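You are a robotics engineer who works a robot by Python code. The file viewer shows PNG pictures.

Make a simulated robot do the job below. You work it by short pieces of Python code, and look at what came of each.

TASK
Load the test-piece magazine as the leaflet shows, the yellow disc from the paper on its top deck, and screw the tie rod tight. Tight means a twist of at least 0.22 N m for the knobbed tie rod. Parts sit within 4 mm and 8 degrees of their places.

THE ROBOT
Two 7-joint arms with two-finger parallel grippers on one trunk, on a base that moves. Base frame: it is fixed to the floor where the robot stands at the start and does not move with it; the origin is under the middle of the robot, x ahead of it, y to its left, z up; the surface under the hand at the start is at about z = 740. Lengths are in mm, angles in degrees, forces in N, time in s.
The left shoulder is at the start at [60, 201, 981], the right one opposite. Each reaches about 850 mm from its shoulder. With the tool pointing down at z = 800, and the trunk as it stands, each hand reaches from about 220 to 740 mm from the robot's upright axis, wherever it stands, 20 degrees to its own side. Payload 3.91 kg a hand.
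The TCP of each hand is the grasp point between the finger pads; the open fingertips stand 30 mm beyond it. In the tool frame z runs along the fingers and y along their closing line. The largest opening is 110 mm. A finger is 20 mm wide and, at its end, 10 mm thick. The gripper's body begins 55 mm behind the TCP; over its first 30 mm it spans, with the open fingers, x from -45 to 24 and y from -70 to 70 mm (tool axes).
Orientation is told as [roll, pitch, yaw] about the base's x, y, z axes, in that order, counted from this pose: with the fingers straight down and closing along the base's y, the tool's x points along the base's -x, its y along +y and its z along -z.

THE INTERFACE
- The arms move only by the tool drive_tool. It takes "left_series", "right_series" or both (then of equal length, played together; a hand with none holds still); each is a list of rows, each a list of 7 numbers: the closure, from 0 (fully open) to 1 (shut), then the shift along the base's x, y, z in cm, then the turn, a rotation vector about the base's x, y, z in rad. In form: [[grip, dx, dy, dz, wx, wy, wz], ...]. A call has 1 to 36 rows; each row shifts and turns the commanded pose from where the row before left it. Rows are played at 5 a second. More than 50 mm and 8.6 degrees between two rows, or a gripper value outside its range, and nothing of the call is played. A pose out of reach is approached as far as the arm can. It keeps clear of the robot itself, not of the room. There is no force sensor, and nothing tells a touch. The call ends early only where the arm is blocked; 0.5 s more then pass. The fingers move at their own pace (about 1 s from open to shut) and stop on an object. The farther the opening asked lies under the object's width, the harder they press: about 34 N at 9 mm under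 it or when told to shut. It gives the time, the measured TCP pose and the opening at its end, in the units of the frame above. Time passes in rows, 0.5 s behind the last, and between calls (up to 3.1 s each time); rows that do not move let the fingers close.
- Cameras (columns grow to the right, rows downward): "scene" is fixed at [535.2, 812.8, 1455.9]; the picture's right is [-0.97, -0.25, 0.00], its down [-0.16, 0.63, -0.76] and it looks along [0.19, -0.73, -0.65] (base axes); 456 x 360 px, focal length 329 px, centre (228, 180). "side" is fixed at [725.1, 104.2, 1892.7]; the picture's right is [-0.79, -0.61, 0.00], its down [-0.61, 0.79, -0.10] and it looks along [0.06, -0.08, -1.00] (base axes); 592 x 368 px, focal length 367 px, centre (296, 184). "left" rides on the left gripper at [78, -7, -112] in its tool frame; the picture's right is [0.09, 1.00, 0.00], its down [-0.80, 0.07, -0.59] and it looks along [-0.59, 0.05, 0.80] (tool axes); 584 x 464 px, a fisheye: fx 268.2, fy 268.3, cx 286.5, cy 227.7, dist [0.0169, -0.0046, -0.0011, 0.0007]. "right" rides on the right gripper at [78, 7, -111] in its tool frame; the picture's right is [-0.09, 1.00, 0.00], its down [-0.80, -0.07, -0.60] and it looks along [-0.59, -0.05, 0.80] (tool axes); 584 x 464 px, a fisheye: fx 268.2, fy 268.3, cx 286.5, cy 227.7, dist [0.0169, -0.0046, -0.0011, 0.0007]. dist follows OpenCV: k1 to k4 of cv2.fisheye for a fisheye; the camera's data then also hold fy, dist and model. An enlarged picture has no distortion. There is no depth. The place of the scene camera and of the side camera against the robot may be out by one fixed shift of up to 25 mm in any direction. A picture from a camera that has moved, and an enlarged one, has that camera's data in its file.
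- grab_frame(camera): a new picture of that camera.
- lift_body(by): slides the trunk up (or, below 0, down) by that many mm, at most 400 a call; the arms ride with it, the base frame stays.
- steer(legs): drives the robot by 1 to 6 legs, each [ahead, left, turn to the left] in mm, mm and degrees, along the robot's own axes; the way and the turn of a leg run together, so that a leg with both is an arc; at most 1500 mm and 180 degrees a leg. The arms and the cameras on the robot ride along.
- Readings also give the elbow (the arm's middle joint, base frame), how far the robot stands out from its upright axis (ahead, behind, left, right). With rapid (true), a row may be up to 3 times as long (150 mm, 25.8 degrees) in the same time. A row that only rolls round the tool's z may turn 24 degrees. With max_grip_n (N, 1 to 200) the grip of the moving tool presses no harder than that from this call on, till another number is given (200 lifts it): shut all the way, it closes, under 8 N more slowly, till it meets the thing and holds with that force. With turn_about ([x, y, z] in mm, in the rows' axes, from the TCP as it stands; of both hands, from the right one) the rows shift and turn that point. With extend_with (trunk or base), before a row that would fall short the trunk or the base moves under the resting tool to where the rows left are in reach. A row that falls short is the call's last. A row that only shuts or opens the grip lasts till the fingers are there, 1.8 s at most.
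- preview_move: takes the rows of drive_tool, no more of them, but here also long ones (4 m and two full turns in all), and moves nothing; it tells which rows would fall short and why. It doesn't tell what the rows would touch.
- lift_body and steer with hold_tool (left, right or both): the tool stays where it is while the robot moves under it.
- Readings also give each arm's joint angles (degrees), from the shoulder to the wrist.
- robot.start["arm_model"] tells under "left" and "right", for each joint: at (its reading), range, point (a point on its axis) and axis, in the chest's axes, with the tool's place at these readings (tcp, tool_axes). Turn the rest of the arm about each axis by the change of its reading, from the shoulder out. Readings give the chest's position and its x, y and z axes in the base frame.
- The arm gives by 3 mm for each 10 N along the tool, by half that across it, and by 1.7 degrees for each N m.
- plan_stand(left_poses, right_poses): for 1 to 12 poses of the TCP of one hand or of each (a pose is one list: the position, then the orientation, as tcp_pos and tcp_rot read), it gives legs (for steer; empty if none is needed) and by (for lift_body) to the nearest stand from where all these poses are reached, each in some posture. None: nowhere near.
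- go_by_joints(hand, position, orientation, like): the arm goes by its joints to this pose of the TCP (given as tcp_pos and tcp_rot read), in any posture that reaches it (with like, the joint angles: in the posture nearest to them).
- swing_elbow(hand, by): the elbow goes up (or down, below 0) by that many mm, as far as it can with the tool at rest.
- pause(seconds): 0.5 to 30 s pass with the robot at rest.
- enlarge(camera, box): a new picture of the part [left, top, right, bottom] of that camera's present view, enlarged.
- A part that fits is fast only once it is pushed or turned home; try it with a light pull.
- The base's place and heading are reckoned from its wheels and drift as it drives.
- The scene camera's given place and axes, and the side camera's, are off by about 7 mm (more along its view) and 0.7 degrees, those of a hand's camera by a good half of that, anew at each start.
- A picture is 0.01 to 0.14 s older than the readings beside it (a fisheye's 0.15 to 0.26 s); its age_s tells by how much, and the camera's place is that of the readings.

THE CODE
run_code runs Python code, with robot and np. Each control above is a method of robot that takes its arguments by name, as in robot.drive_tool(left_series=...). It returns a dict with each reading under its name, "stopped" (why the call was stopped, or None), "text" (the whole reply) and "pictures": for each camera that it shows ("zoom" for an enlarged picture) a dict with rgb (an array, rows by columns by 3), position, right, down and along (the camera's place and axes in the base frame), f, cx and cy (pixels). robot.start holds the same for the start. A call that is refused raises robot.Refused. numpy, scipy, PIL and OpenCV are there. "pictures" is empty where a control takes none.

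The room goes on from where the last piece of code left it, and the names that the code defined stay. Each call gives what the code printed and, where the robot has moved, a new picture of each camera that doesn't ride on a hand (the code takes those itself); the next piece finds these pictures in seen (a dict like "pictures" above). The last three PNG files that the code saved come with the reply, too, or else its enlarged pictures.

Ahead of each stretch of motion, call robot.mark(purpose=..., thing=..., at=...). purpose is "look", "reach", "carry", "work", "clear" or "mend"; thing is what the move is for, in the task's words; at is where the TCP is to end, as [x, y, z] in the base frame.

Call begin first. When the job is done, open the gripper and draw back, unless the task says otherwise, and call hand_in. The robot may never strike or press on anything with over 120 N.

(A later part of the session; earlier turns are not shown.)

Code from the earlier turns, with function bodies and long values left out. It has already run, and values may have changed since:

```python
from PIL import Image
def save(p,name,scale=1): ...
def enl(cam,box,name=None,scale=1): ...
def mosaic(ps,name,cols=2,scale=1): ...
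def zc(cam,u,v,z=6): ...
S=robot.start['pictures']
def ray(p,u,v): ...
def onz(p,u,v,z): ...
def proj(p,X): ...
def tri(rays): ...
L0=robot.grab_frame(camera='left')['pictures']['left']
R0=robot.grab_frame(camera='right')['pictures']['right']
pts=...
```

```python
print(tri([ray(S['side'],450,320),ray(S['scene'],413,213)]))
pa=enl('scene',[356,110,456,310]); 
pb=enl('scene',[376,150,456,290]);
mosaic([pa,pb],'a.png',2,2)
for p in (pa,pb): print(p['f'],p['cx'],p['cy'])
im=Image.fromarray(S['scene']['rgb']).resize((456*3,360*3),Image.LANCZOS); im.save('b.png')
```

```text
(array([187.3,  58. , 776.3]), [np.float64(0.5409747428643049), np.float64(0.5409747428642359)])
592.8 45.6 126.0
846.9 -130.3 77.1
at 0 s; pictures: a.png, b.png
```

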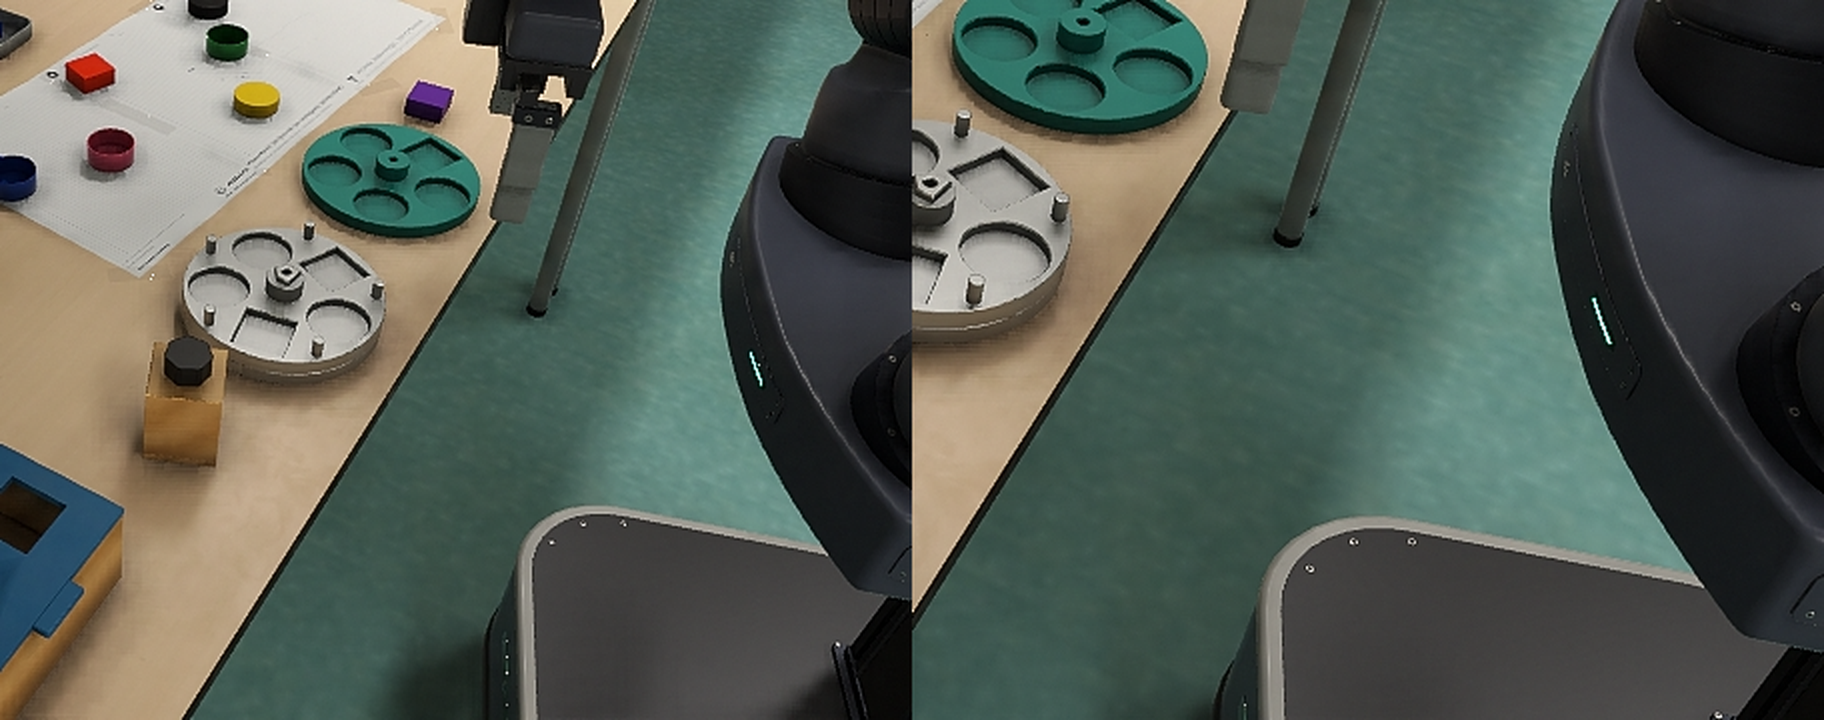

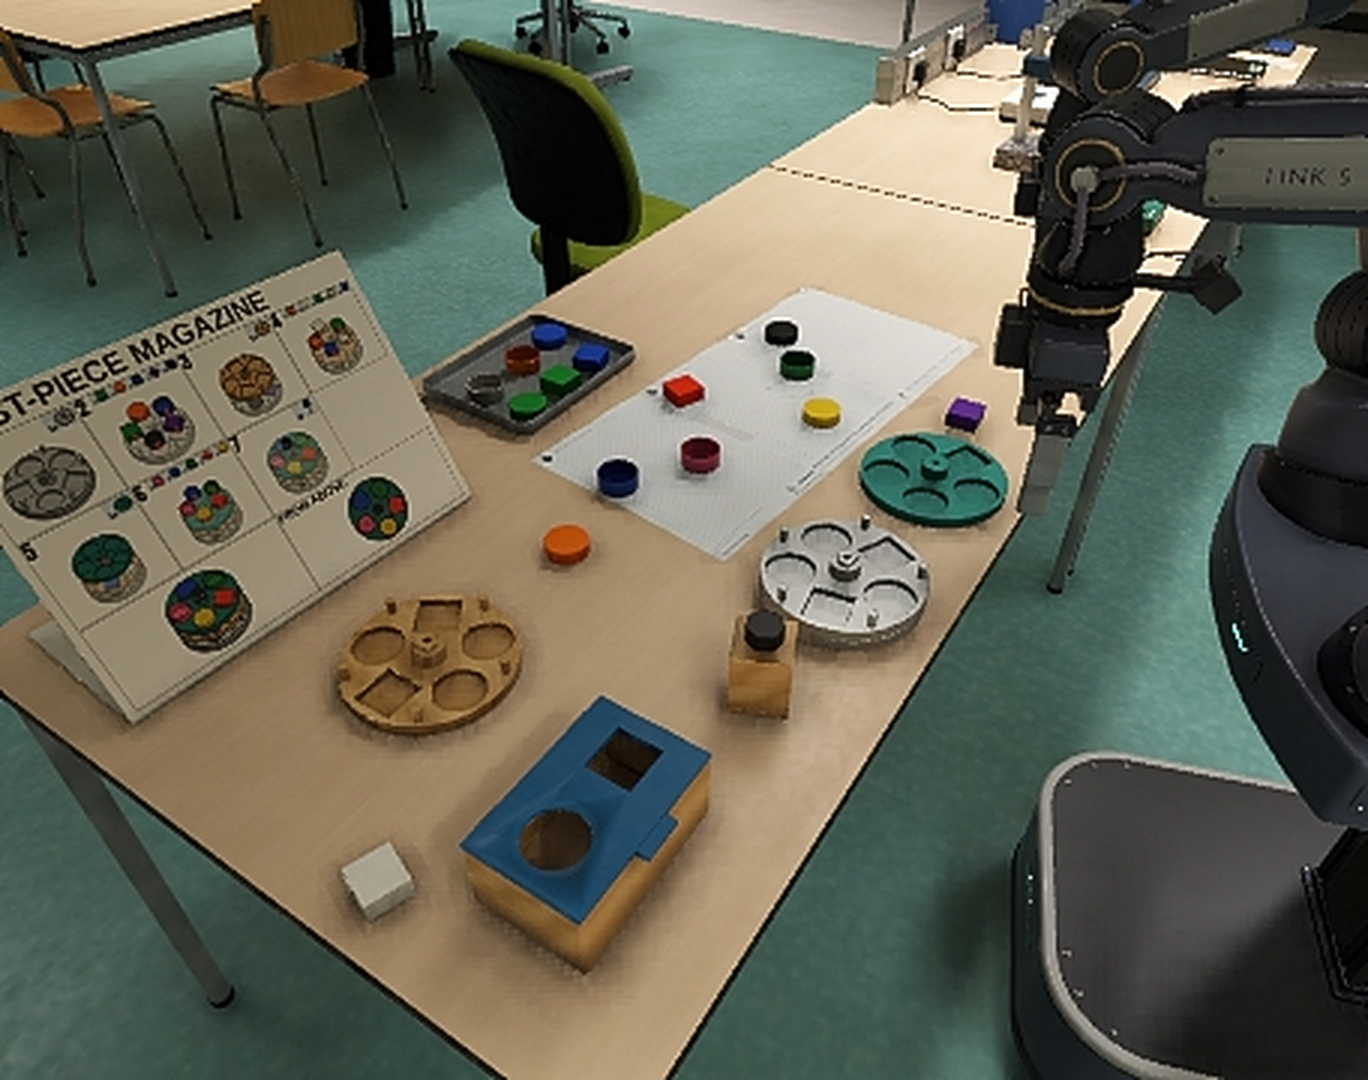

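```python
FL=[zc('left',182,200,5),zc('left',385,213,5),zc('right',185,212,5),zc('right',402,195,5)]
mosaic(FL,'a.png',2,1.5)
for p in FL: print({k:(np.round(v,4).tolist() if k!='rgb' else v.shape) for k,v in p.items()})
print({k:(np.round(v,4).tolist() if k not in('rgb','model') else 0) for k,v in L0.items()})
```

```text
{'position': [341.6, 144.7, 1138.1], 'right': [-0.0871, 0.9962, 0.0012], 'down': [0.8018, 0.0694, 0.5936], 'along': [0.5913, 0.0526, -0.8048], 'f': 1087.4, 'cx': 772.8, 'cy': 424.3, 'age_s': 0.219, 'rgb': (584, 584, 3)}
{'position': [341.6, 144.7, 1138.1], 'right': [-0.0871, 0.9962, 0.0012], 'down': [0.8018, 0.0694, 0.5936], 'along': [0.5913, 0.0526, -0.8048], 'f': 1122.4, 'cx': -169.4, 'cy': 363.5, 'age_s': 0.219, 'rgb': (584, 584, 3)}
{'position': [322.8, -188.0, 1113.3], 'right': [0.0884, 0.9961, -0.0003], 'down': [0.8017, -0.071, 0.5936], 'along': [0.5913, -0.0526, -0.8048], 'f': 1111.1, 'cx': 764.1, 'cy': 367.9, 'age_s': 0.221, 'rgb': (584, 584, 3)}
{'position': [322.8, -188.0, 1113.3], 'right': [0.0884, 0.9961, -0.0003], 'down': [0.8017, -0.071, 0.5936], 'along': [0.5913, -0.0526, -0.8048], 'f': 1040.1, 'cx': -225.2, 'cy': 444.9, 'age_s': 0.221, 'rgb': (584, 584, 3)}
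{'position': [341.6, 144.7, 1138.1], 'right': [-0.0871, 0.9962, 0.0012], 'down': [0.8018, 0.0694, 0.5936], 'along': [0.5913, 0.0526, -0.8048], 'f': 268.2, 'cx': 286.5, 'cy': 227.7, 'fy': 268.3, 'dist': [0.0169, -0.0046, -0.0011, 0.0007], 'model': 0, 'age_s': 0.219, 'rgb': 0}
at 0 s; pictures: a.png
```

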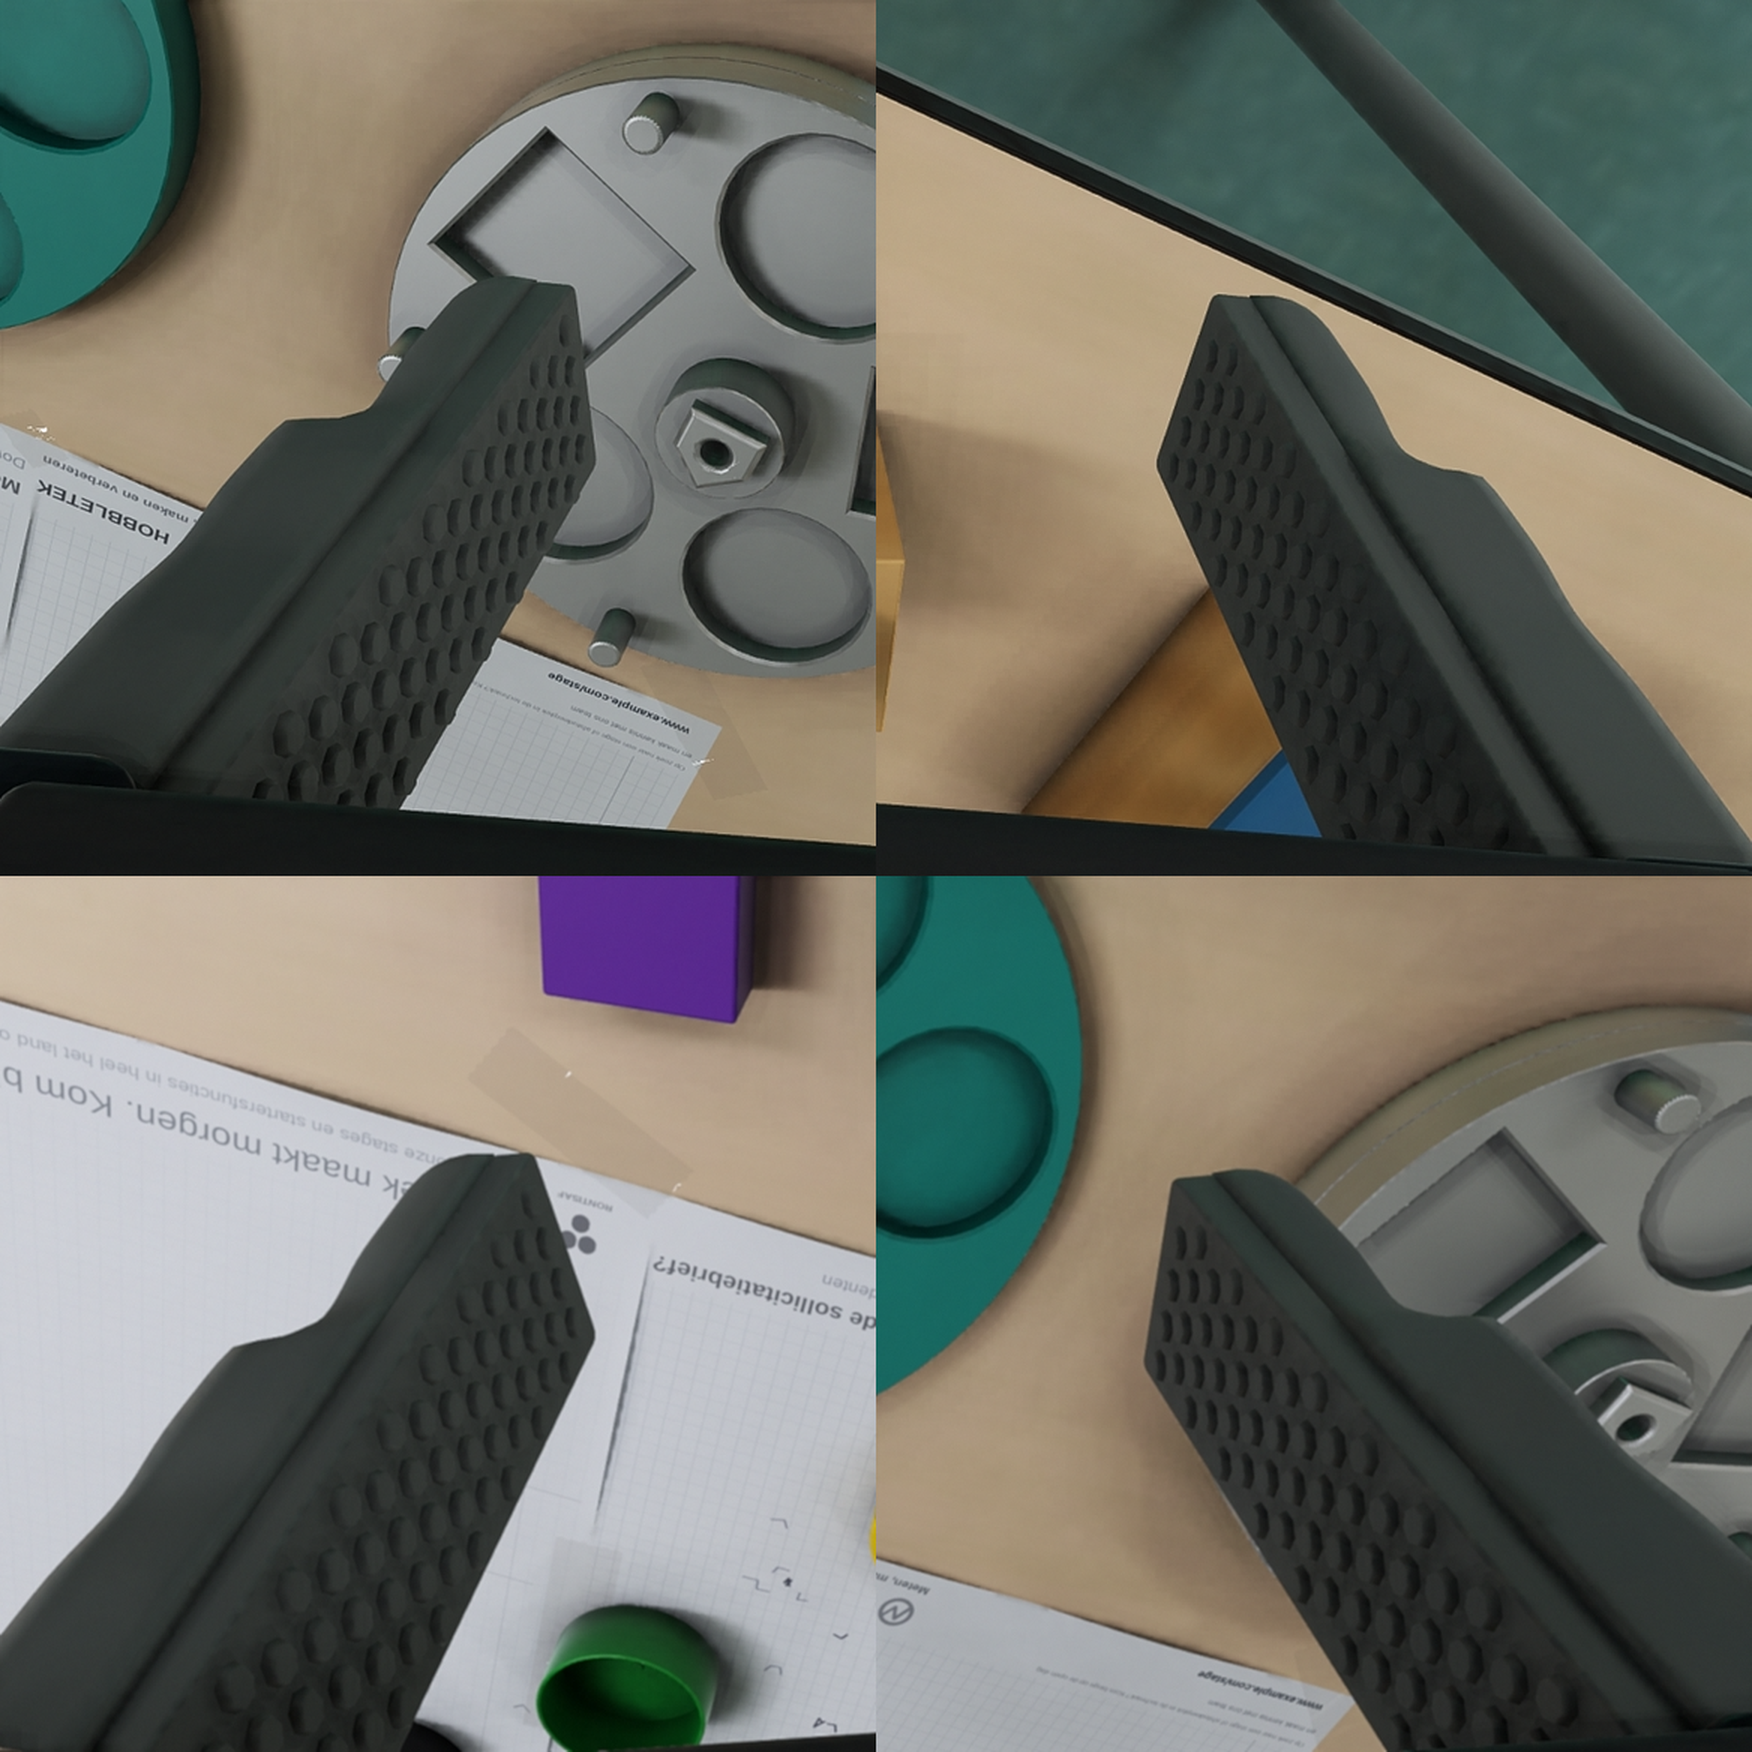

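```python
lib = r'''
import numpy as np, cv2
from PIL import Image
from scipy.spatial.transform import Rotation as Rot
from scipy.optimize import least_squares
from scipy import ndimage as ndi
R0_=np.diag([-1.,1,-1])
def rpy2R(r): return Rot.from_euler('xyz',r,degrees=True).as_matrix()@R0_
def R2rpy(R): return Rot.from_matrix(R@R0_).as_euler('xyz',degrees=True)
def Rz(a): return Rot.from_euler('z',a,degrees=True).as_matrix()
def rv(v): return Rot.from_rotvec(v).as_matrix()
CAL={k:np.zeros(6) for k in ['scene','side','left','right']}  # rot (deg, cam axes), shift (mm, cam axes)
def campose(p,cal=None):
    c=CAL[p['cam']] if cal is None else cal
    Rn=np.array([p['right'],p['down'],p['along']],float).T
    U,_,Vt=np.linalg.svd(Rn); Rn=U@Vt
    return Rn@rv(np.radians(c[:3])), np.array(p['position'],float)+Rn@c[3:]
def projRC(p,R,C,X):
    Y=(np.atleast_2d(X)-C)@R
    x,y,z=Y.T
    if p.get('model')=='fisheye':
        r=np.hypot(x,y); t=np.arctan2(r,z);k=p['dist']
        td=t*(1+k[0]*t**2+k[1]*t**4+k[2]*t**6+k[3]*t**8); s=td/np.maximum(r,1e-9)
        return np.stack([p['cx']+p['f']*x*s,p['cy']+p.get('fy',p['f'])*y*s],-1)
    return np.stack([p['cx']+p['f']*x/z,p['cy']+p.get('fy',p['f'])*y/z],-1)
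PO=0.5   # pixel index i has its centre at i+PO
def P(p,X,cal=None):
    R,C=campose(p,cal); return projRC(p,R,C,X)
def Ray(p,u,v,cal=None):
    R,C=campose(p,cal)
    x=(u-p['cx'])/p['f']; y=(v-p['cy'])/p.get('fy',p['f'])
    if p.get('model')=='fisheye':
        td=np.hypot(x,y); k=p['dist']; t=td
        for _ in range(10): t=td/(1+k[0]*t**2+k[1]*t**4+k[2]*t**6+k[3]*t**8)
        s=np.tan(t)/td if td>1e-9 else 1; x*=s;y*=s
    d=R@np.array([x,y,1.]); return C,d/np.linalg.norm(d)
def Onz(p,u,v,z):
    o,d=Ray(p,u,v); return o+d*(z-o[2])/d[2]
def circ(c,r,n=60,a0=0,a1=360):
    a=np.radians(np.linspace(a0,a1,n,endpoint=(a1-a0)<360))
    X=np.stack([c[0]+r*np.cos(a),c[1]+r*np.sin(a),np.full(n,c[2],float)],-1)
    return X,np.stack([-np.sin(a),np.cos(a),0*a],-1)
def poly(V,n=12,m=0.12):
    V=np.array(V,float);Xs=[];Ts=[]
    for i in range(len(V)):
        a,b=V[i],V[(i+1)%len(V)]; s=np.linspace(m,1-m,n)[:,None]
        Xs.append(a+s*(b-a)); Ts.append(np.tile((b-a)/np.linalg.norm(b-a),(n,1)))
    return np.vstack(Xs),np.vstack(Ts)
def ngon(c,ap,yaw,k=4,n=12,m=0.12):
    r=ap/np.cos(np.pi/k); a=np.radians(yaw)+np.pi/k+np.arange(k)*2*np.pi/k
    return poly(np.stack([c[0]+r*np.cos(a),c[1]+r*np.sin(a),np.full(k,c[2],float)],-1),n,m)
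def cat(L): return np.vstack([l[0] for l in L]),np.vstack([l[1] for l in L])
def feat(p):
    if '_f' not in p:
        im=np.asarray(p['rgb']).astype(np.float32)
        im=np.sqrt(im+4)*16
        p['_f']=np.stack([ndi.gaussian_filter(im[...,i],0.7) for i in range(3)],-1)
    return p['_f']
def edges(p,X,T,w=6,thr=3.0,cal=None,mask=None):
    """returns idx,q,n,strength for model points"""
    F=feat(p);H,W=F.shape[:2]
    q=P(p,X,cal); t=P(p,X+T*0.2,cal)-q; t/=np.linalg.norm(t,axis=1)[:,None]+1e-12
    n=np.stack([t[:,1],-t[:,0]],-1)
    s=np.arange(-w-1,w+1.01,0.5)
    prof=0
    for o in (-1.5,0,1.5):
        G=q[:,None,:]+s[None,:,None]*n[:,None,:]+o*t[:,None,:]-PO
        prof=prof+np.stack([ndi.map_coordinates(F[...,i],[G[...,1],G[...,0]],order=1,mode='nearest') for i in range(3)],-1)/3
    g=np.linalg.norm(prof[:,2:]-prof[:,:-2],axis=-1); ss=s[1:-1]
    gw=g*np.exp(-0.5*(ss/(w*1.0))**2)[None]
    k=np.argmax(gw[:,1:-1],axis=1)+1; i=np.arange(len(q))
    a,b,c=g[i,k-1],g[i,k],g[i,k+1]
    ok=(b>=a)&(b>=c)&(b>thr)&(q[:,0]>3)&(q[:,0]<W-3)&(q[:,1]>3)&(q[:,1]<H-3)
    d=ss[k]+0.5*np.clip(0.5*(a-c)/np.minimum(a-2*b+c,-1e-6),-1,1)
    e=q+d[:,None]*n
    if mask is not None: ok&=mask(e)
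    return i[ok],e[ok],n[ok],b[ok]
def overlay(p,X=None,E=None,scale=1.5,cal=None,gamma=0.8):
    im=(255*(np.asarray(p['rgb'])/255.)**gamma).astype(np.uint8)
    im=cv2.resize(im,None,fx=scale,fy=scale,interpolation=cv2.INTER_CUBIC)
    if E is not None:
        for u,v in E: cv2.circle(im,(int((u*scale-.5)*16),int((v*scale-.5)*16)),16,(255,255,0),-1,cv2.LINE_AA,4)
    if X is not None:
        for u,v in P(p,X,cal):
            if abs(u)<5000 and abs(v)<5000: cv2.circle(im,(int((u*scale-.5)*16),int((v*scale-.5)*16)),14,(255,0,255),-1,cv2.LINE_AA,4)
    return im
def fit(pics,model,x0,free=None,ws=(12,6,3),thr=3.0,masks=None,prior=None):
    """model(x,p)->X,T ; fits free entries of x"""
    x=np.array(x0,float); free=list(range(len(x))) if free is None else list(free)
    for w in ws:
        obs=[]
        for j,p in enumerate(pics):
            X,T=model(x,p); obs.append(edges(p,X,T,w,thr,mask=None if masks is None else masks[j]))
        poses=[campose(p) for p in pics]
        def res(y):
            z=x.copy(); z[free]=y; r=[]
            for p,(R,C),(i,e,n,b) in zip(pics,poses,obs):
                X,_=model(z,p); r.append(((projRC(p,R,C,X[i])-e)*n).sum(1))
            if prior is not None: r.append(((z-np.array(x0))/np.array(prior))[free])
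            return np.concatenate(r)
        s=least_squares(res,x[free],loss='cauchy',f_scale=max(w/4,0.7)); x[free]=s.x
    r=res(x[free])
    return x,obs,dict(n=len(r),med=float(np.median(np.abs(r))),inl=float(np.mean(np.abs(r)<1.5)))
'''
open('lib.py','w').write(lib); exec(lib)
WH={'scene':(456,360),'side':(592,368),'left':(584,464),'right':(584,464)}
ST={'r':robot.start}
FULL={'scene':dict(S['scene'],cam='scene'),'side':dict(S['side'],cam='side'),'left':dict(L0,cam='left'),'right':dict(R0,cam='right')}
def zoomat(cam,X,rad,zmax=6):
    """enlarged picture about world point X with radius rad (mm)"""
    f=FULL[cam]; X=np.array(X,float)
    pts=np.vstack([circ(X+[0,0,dz],rad,16)[0] for dz in (-12,12)])
    q=P(f,pts); lo=q.min(0);hi=q.max(0); c=(lo+hi)/2; h=(hi-lo)/2
    W,H=WH[cam]
    h=np.maximum(h,np.array([W,H])/zmax/2 if cam in('scene','side') else W/zmax/2*0.8)
    box=[max(0,c[0]-h[0]),max(0,c[1]-h[1]),min(W,c[0]+h[0]),min(H,c[1]+h[1])]
    p=dict(robot.enlarge(camera=cam,box=[float(b) for b in box])['pictures']['zoom']); p['cam']=cam
    return p
for p,c in zip(FL,['left','left','right','right']): p['cam']=c
fobs=[[(573,285),(596,467)],[(337,295),(280,465)],[(533,277),(596,460)],[(296,302),(268,486)]]
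def tool(r,h): return rpy2R(r[h+'_tcp_rot']),np.array(r[h+'_tcp_pos'],float)
for p,o,sg in zip(FL,fobs,[-1,1,-1,1]):
    h=p['cam'];R,t=tool(robot.start,h); g=robot.start[h+'_finger_gap']/2
    X=np.array([[10,sg*g,30],[-10,sg*g,30]])@R.T+t
    print(h,P(p,X).ravel(),np.array(o).ravel()/1.5)
    Rc,C=campose(p); print('  cam in tool',R.T@(C-t),np.round(R.T@Rc,4).T.tolist())
# first rough triangulation of the hub holes
ZD={}
for nm,c in dict(grey=(564,47,770),teal=(486,-168,755),wood=(936,249,755)).items():
    ZD[nm]=[zoomat(cam,c,98) for cam in (['side','scene','left','right'] if nm!='wood' else ['side','scene'])]
mosaic(ZD['grey'],'a.png',2,1.5); mosaic(ZD['teal'],'b.png',2,1.5)
```

```text
left [385.3 191.3 401.6 314. ] [382.  190.  397.3 311.3]
  cam in tool [  78.8   -6.7 -112.5] [[0.0871, 0.9962, -0.0029], [-0.8018, 0.0684, -0.5937], [-0.5913, 0.054, 0.8047]]
left [219.4 185.1 180.9 303. ] [224.7 196.7 186.7 310. ]
  cam in tool [  78.8   -6.7 -112.5] [[0.0871, 0.9962, -0.0029], [-0.8018, 0.0684, -0.5937], [-0.5913, 0.054, 0.8047]]
right [369.1 186.7 408.6 305.1] [355.3 184.7 397.3 306.7]
  cam in tool [  77.6    6.7 -110.7] [[-0.0884, 0.9961, -0.0001], [-0.7996, -0.071, -0.5964], [-0.594, -0.0527, 0.8027]]
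right [149.  214.7 133.  333.9] [197.3 201.3 178.7 324. ]
  cam in tool [  77.6    6.7 -110.7] [[-0.0884, 0.9961, -0.0001], [-0.7996, -0.071, -0.5964], [-0.594, -0.0527, 0.8027]]
at 0 s; pictures: a.png, b.png
```

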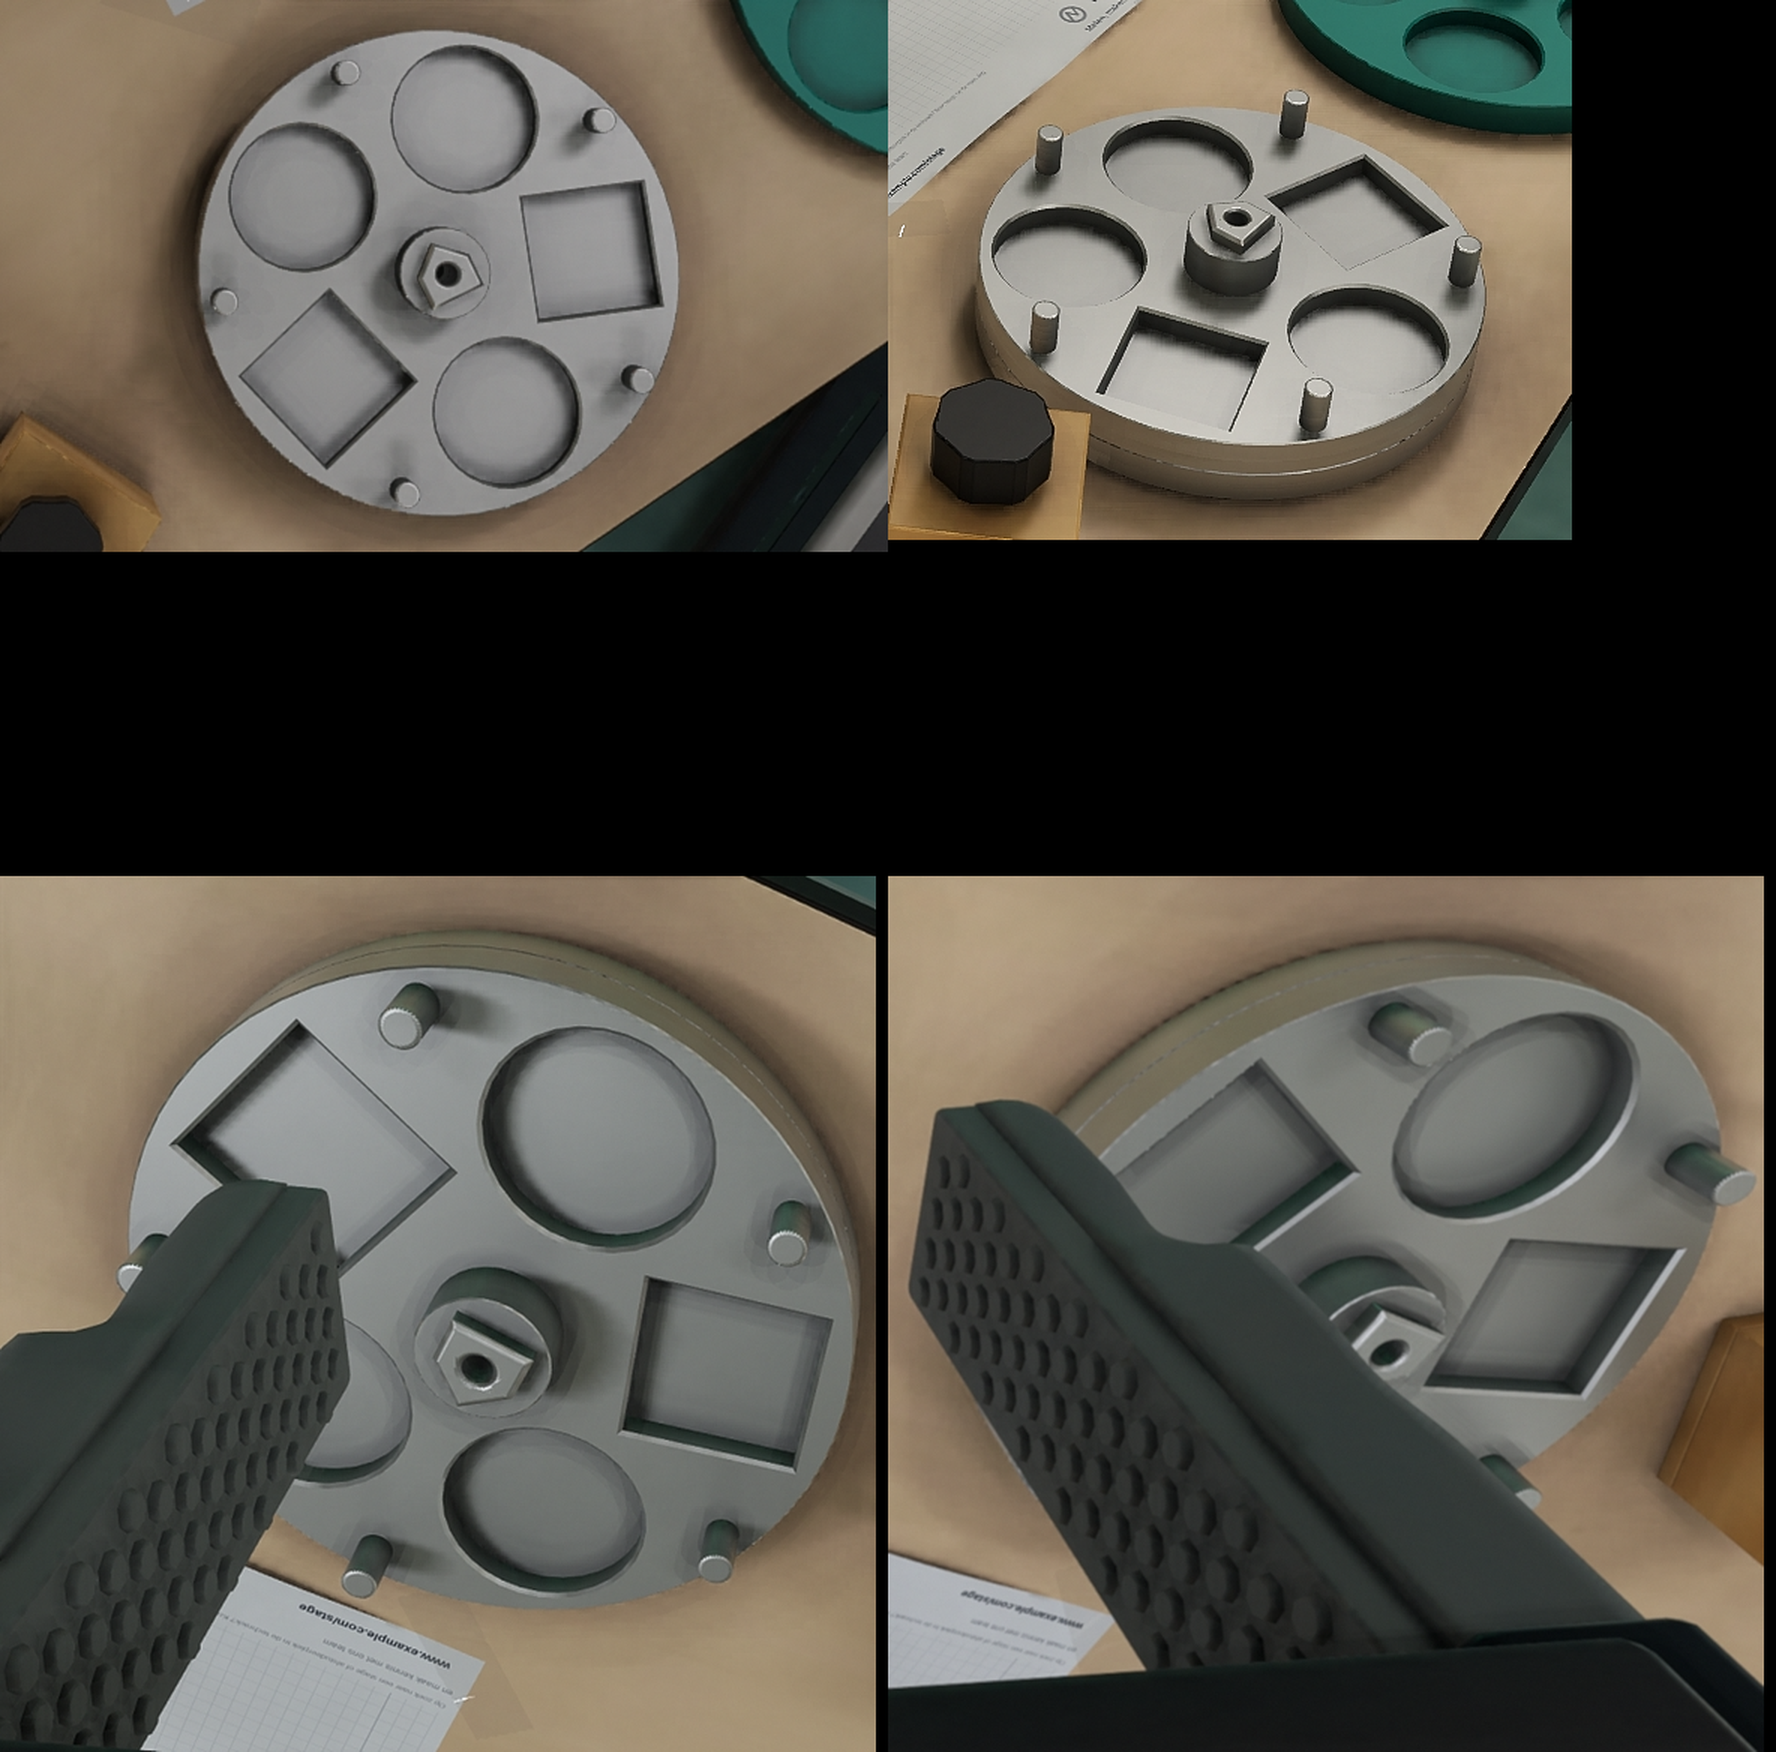

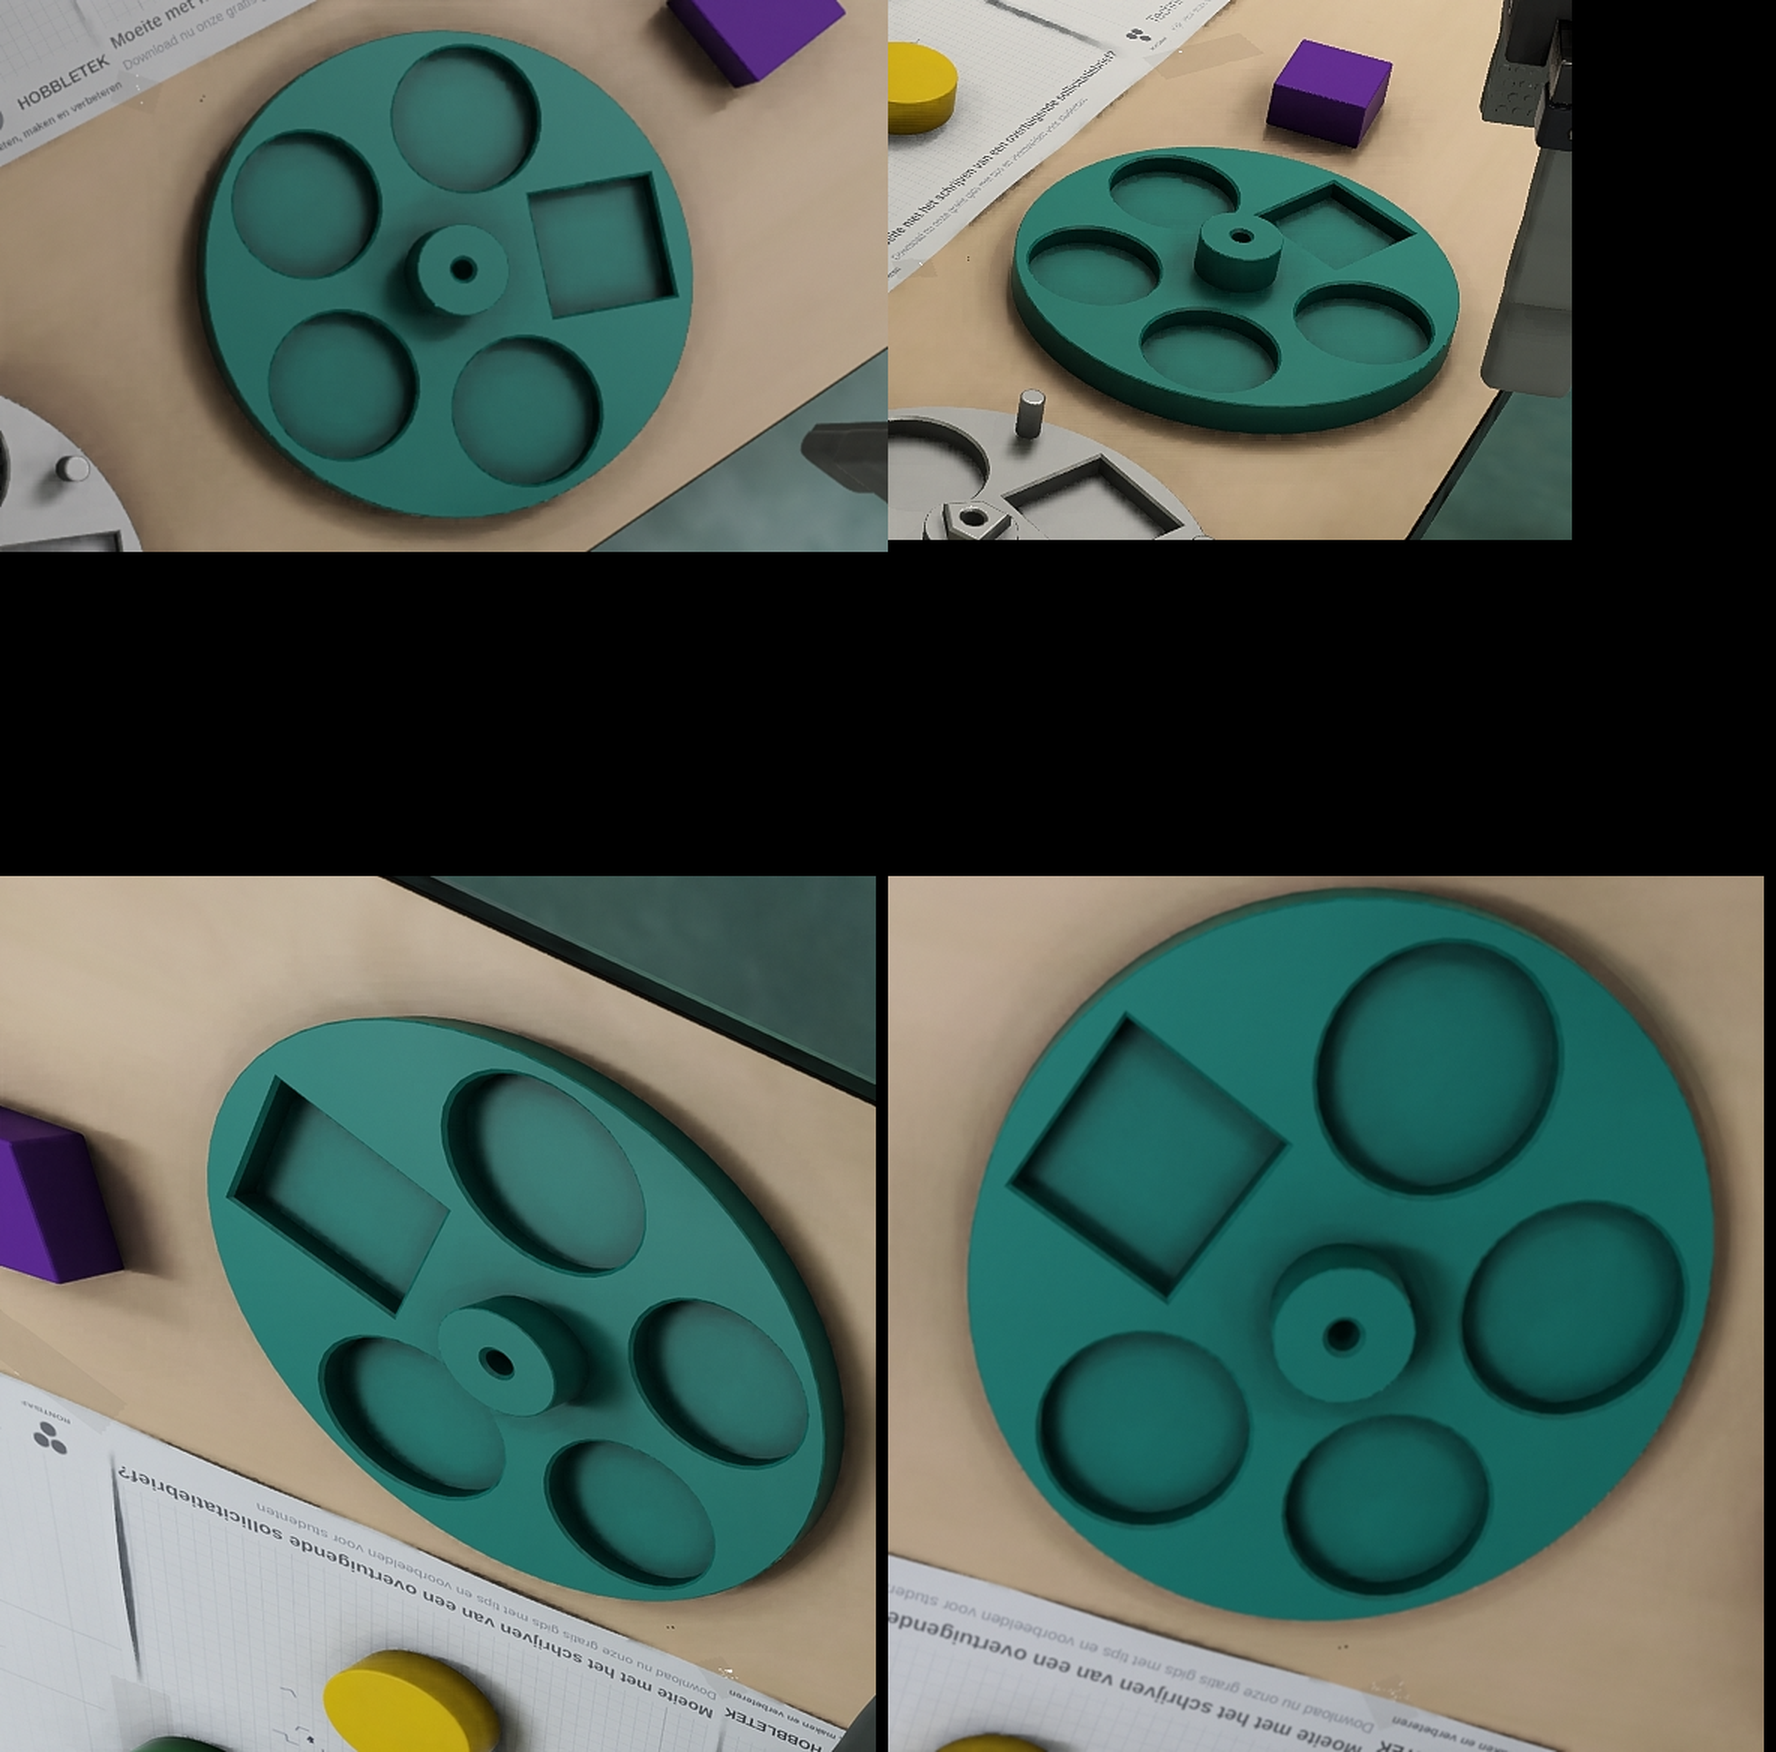

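```python
org=[(0,0),(888,0),(0,876),(888,876)]
G=[dict(h=(448,273),a=(346,72),b=(601,120),c=(639,380),d=(406,492),e=(224,301),p1=(520,196),p2=(645,180),p3=(663,306),p4=(538,322),g1=(330,289),g2=(418,381),g3=(327,468),g4=(239,376)),
dict(h=(1237,217),a=(1050,133),b=(1296,97),c=(1468,245),d=(1319,388),e=(1045,311),p1=(1266,197),p2=(1365,156),p3=(1449,228),p4=(1348,270),g1=(1138,308),g2=(1269,343),g3=(1230,431),g4=(1097,393)),
dict(h=(477,1370),c=(401,1029),d=(787,1247),e=(715,1566),a=(359,1581),p3=(297,1019),p4=(458,1171),p2=(170,1144),g2=(647,1275),g3=(834,1319),g4=(797,1473),g1=(618,1431)),
dict(h=(1388,1353),c=(1429,1046),d=(1734,1187),p3=(1258,1059),p4=(1361,1171),g2=(1510,1239),g3=(1688,1248),g4=(1584,1397),g1=(1421,1391))]
Tl=[dict(th=(463,269),t1=(527,193),t2=(653,171),t3=(679,297),t4=(553,320),dot=(202,99)),
dict(th=(1241,236),t2=(1335,180),t3=(1418,235),t4=(1337,269),dot=(968,259)),
dict(th=(496,1363),t3=(275,1075),t2=(226,1196),t1=(396,1319),t4=(451,1210),dot=(670,1628)),
dict(th=(1343,1338),t3=(1126,1011),t2=(1005,1185),t1=(1168,1304),t4=(1293,1144),dot=(1344,1646))]
PT=[]  # (pic,name,uv)
for D,nm in ((G,'grey'),(Tl,'teal')):
    for d,o,p in zip(D,org,ZD[nm]):
        for k,uv in d.items(): PT.append((p,k,(np.array(uv)-o)/1.5))
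FO=[]
for p,o,sg in zip(FL,fobs,[-1,1,-1,1]):
    h=p['cam'];R,t=tool(robot.start,h); g=robot.start[h+'_finger_gap']/2
    FO.append((p,R,t,sg,g,np.array(o)/1.5))
names=sorted({k for _,k,_ in PT}); cams=list(CAL)
X0=np.array([tri([Ray(p,*uv) for p,k,uv in PT if k==n])[0] for n in names])
def res(y):
    c={k:y[6*i:6*i+6] for i,k in enumerate(cams)}; sh=y[24:27]; fg=y[27:29]; X=y[29:].reshape(-1,3); r=[]
    for p,k,uv in PT: r.append((P(p,X[names.index(k)],c[p['cam']])[0]-uv)/0.8)
    for p,R,t,sg,g,o in FO:
        Xf=np.array([[10+fg[0],sg*(g+fg[1]),30],[-10-fg[0],sg*(g+fg[1]),30]])@R.T+t
        r.append(((P(p,Xf,c[p['cam']])-o)/1.5).ravel())
    for k in cams:
        if k in('scene','side'):
            Rn=campose(FULL[k],np.zeros(6))[0]
            r.append(c[k][:3]/0.5); r.append((c[k][3:]-Rn.T@sh)/np.array([5,5,12]))
        else: r.append(c[k][:3]/0.3); r.append(c[k][3:]/np.array([3,3,8]))
    r.append(sh/12); r.append(fg/0.5)
    return np.concatenate(r)
s=least_squares(res,np.concatenate([np.zeros(29),X0.ravel()]))
np.set_printoptions(precision=2,suppress=True,linewidth=150)
for i,k in enumerate(cams): print(k,s.x[6*i:6*i+6])
print(s.x[24:29],s.cost,len(s.fun)-len(s.x))
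for n,X in zip(names,s.x[29:].reshape(-1,3)): print(n,X)
print(s.fun[2*len(PT):2*len(PT)+16])
print(np.abs(s.fun[:2*len(PT)]).max())
```

```text
scene [ 0.58  0.19  0.03  4.29 15.91 -0.06]
side [-0.15 -0.23  0.19 12.81  9.39  9.86]
left [ 0.35 -0.23 -0.66  0.83  0.3   1.23]
right [ 0.05 -0.22  0.39 -1.83 -0.59 11.23]
[ -9.78   2.34 -12.09  -0.39   0.32] 35.90412986179773 100
a [622.17  16.27 780.35]
b [540.7  -24.54 781.57]
c [475.83  40.33 781.01]
d [517.38 121.7  781.23]
dot [ 576.14 -163.89  737.5 ]
e [608.19 106.93 780.24]
g1 [579.93  80.71 765.43]
g2 [535.5   87.9  765.63]
g3 [542.51 132.47 766.09]
g4 [587.12 125.28 765.46]
h [552.54  52.04 786.88]
p1 [545.1   13.05 764.96]
p2 [513.38 -18.71 765.07]
p3 [481.88  13.37 765.09]
p4 [513.45  45.41 765.58]
t1 [ 467.15 -203.    750.98]
t2 [ 436.25 -236.57  750.99]
t3 [ 402.98 -205.75  751.09]
t4 [ 433.58 -172.17  751.38]
th [ 472.51 -163.91  767.12]
[ 0.27  1.51 -0.01 -0.12 -0.02 -0.85 -0.23 -0.42 -0.41 -0.36  0.11 -0.3   0.3  -0.33 -0.08  0.87]
2.01661739378153
at 0 s; pictures: none, as the robot has not moved
```

```python
for i,k in enumerate(cams): CAL[k]=s.x[6*i:6*i+6].copy()
# deck frame: yaw = direction of pocket 0 (green cube / orange cup / pink cup); pockets go clockwise from above
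SQ={'grey':[0,3],'wood':[1,4],'teal':[3]}
def pk(x,i,rr=56):
    a=np.radians(x[3]-72*i); return np.array([x[0]+rr*np.cos(a),x[1]+rr*np.sin(a),x[2]])
def deckmodel(nm,skip=(),outer=True):
    def m(x,p):
        # x: cx,cy,z,yaw,Rout,ring_round,ring_sq,r_pocket,half_sq
        L=[circ(x[:3],x[4],120)] if outer else []
        for i in range(5):
            if i in skip: continue
            if i in SQ[nm]: L.append(ngon(pk(x,i,x[6]),x[8],x[3]-72*i,4,12))
            else: L.append(circ(pk(x,i,x[5]),x[7],48))
        return cat(L)
    return m
DK={}
wc=Onz(FULL['side'],213.3,216.3,751)
print(wc)
wp=Onz(FULL['side'],213.3-122/8.8,216.3-97/8.8,751)-wc
for nm,x0 in dict(grey=[552.5,52,765.3,80.7,87.5,55,55,26.5,22.6],teal=[472.5,-164,751,8+72-2+4,87.5,55,55,26.5,22.6],wood=[wc[0],wc[1],751,np.degrees(np.arctan2(wp[1],wp[0])),87.5,55,55,26.5,22.6]).items():
    if nm=='teal': x0[3]=np.degrees(np.arctan2(-204.4+163.9,435-472.5))+216
    pics=ZD[nm]
    m=deckmodel(nm)
    x,obs,q=fit(pics,m,x0,ws=(8,4,2.5)); DK[nm]=x
    print(nm,x,q)
    mosaic([overlay(p,m(x,p)[0],None) for p in pics],{'grey':'a.png','teal':'b.png','wood':'c.png'}[nm],2)
```

```text
[921.57 253.03 751.  ]
grey [552.63  52.39 765.55  80.86  85.67  55.01  55.01  26.5   22.62] {'n': 994, 'med': 0.3523952353046912, 'inl': 0.886317907444668}
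teal [ 472.32 -163.65  750.37   83.4    86.19   55.23   55.71   25.92   22.5 ] {'n': 1096, 'med': 0.44326621243759123, 'inl': 0.9124087591240876}
wood [920.61 253.12 751.04  -0.48  85.72  54.89  54.93  25.64  21.72] {'n': 549, 'med': 0.4327970955361331, 'inl': 0.8287795992714025}
at 0 s; pictures: a.png, b.png, c.png
```

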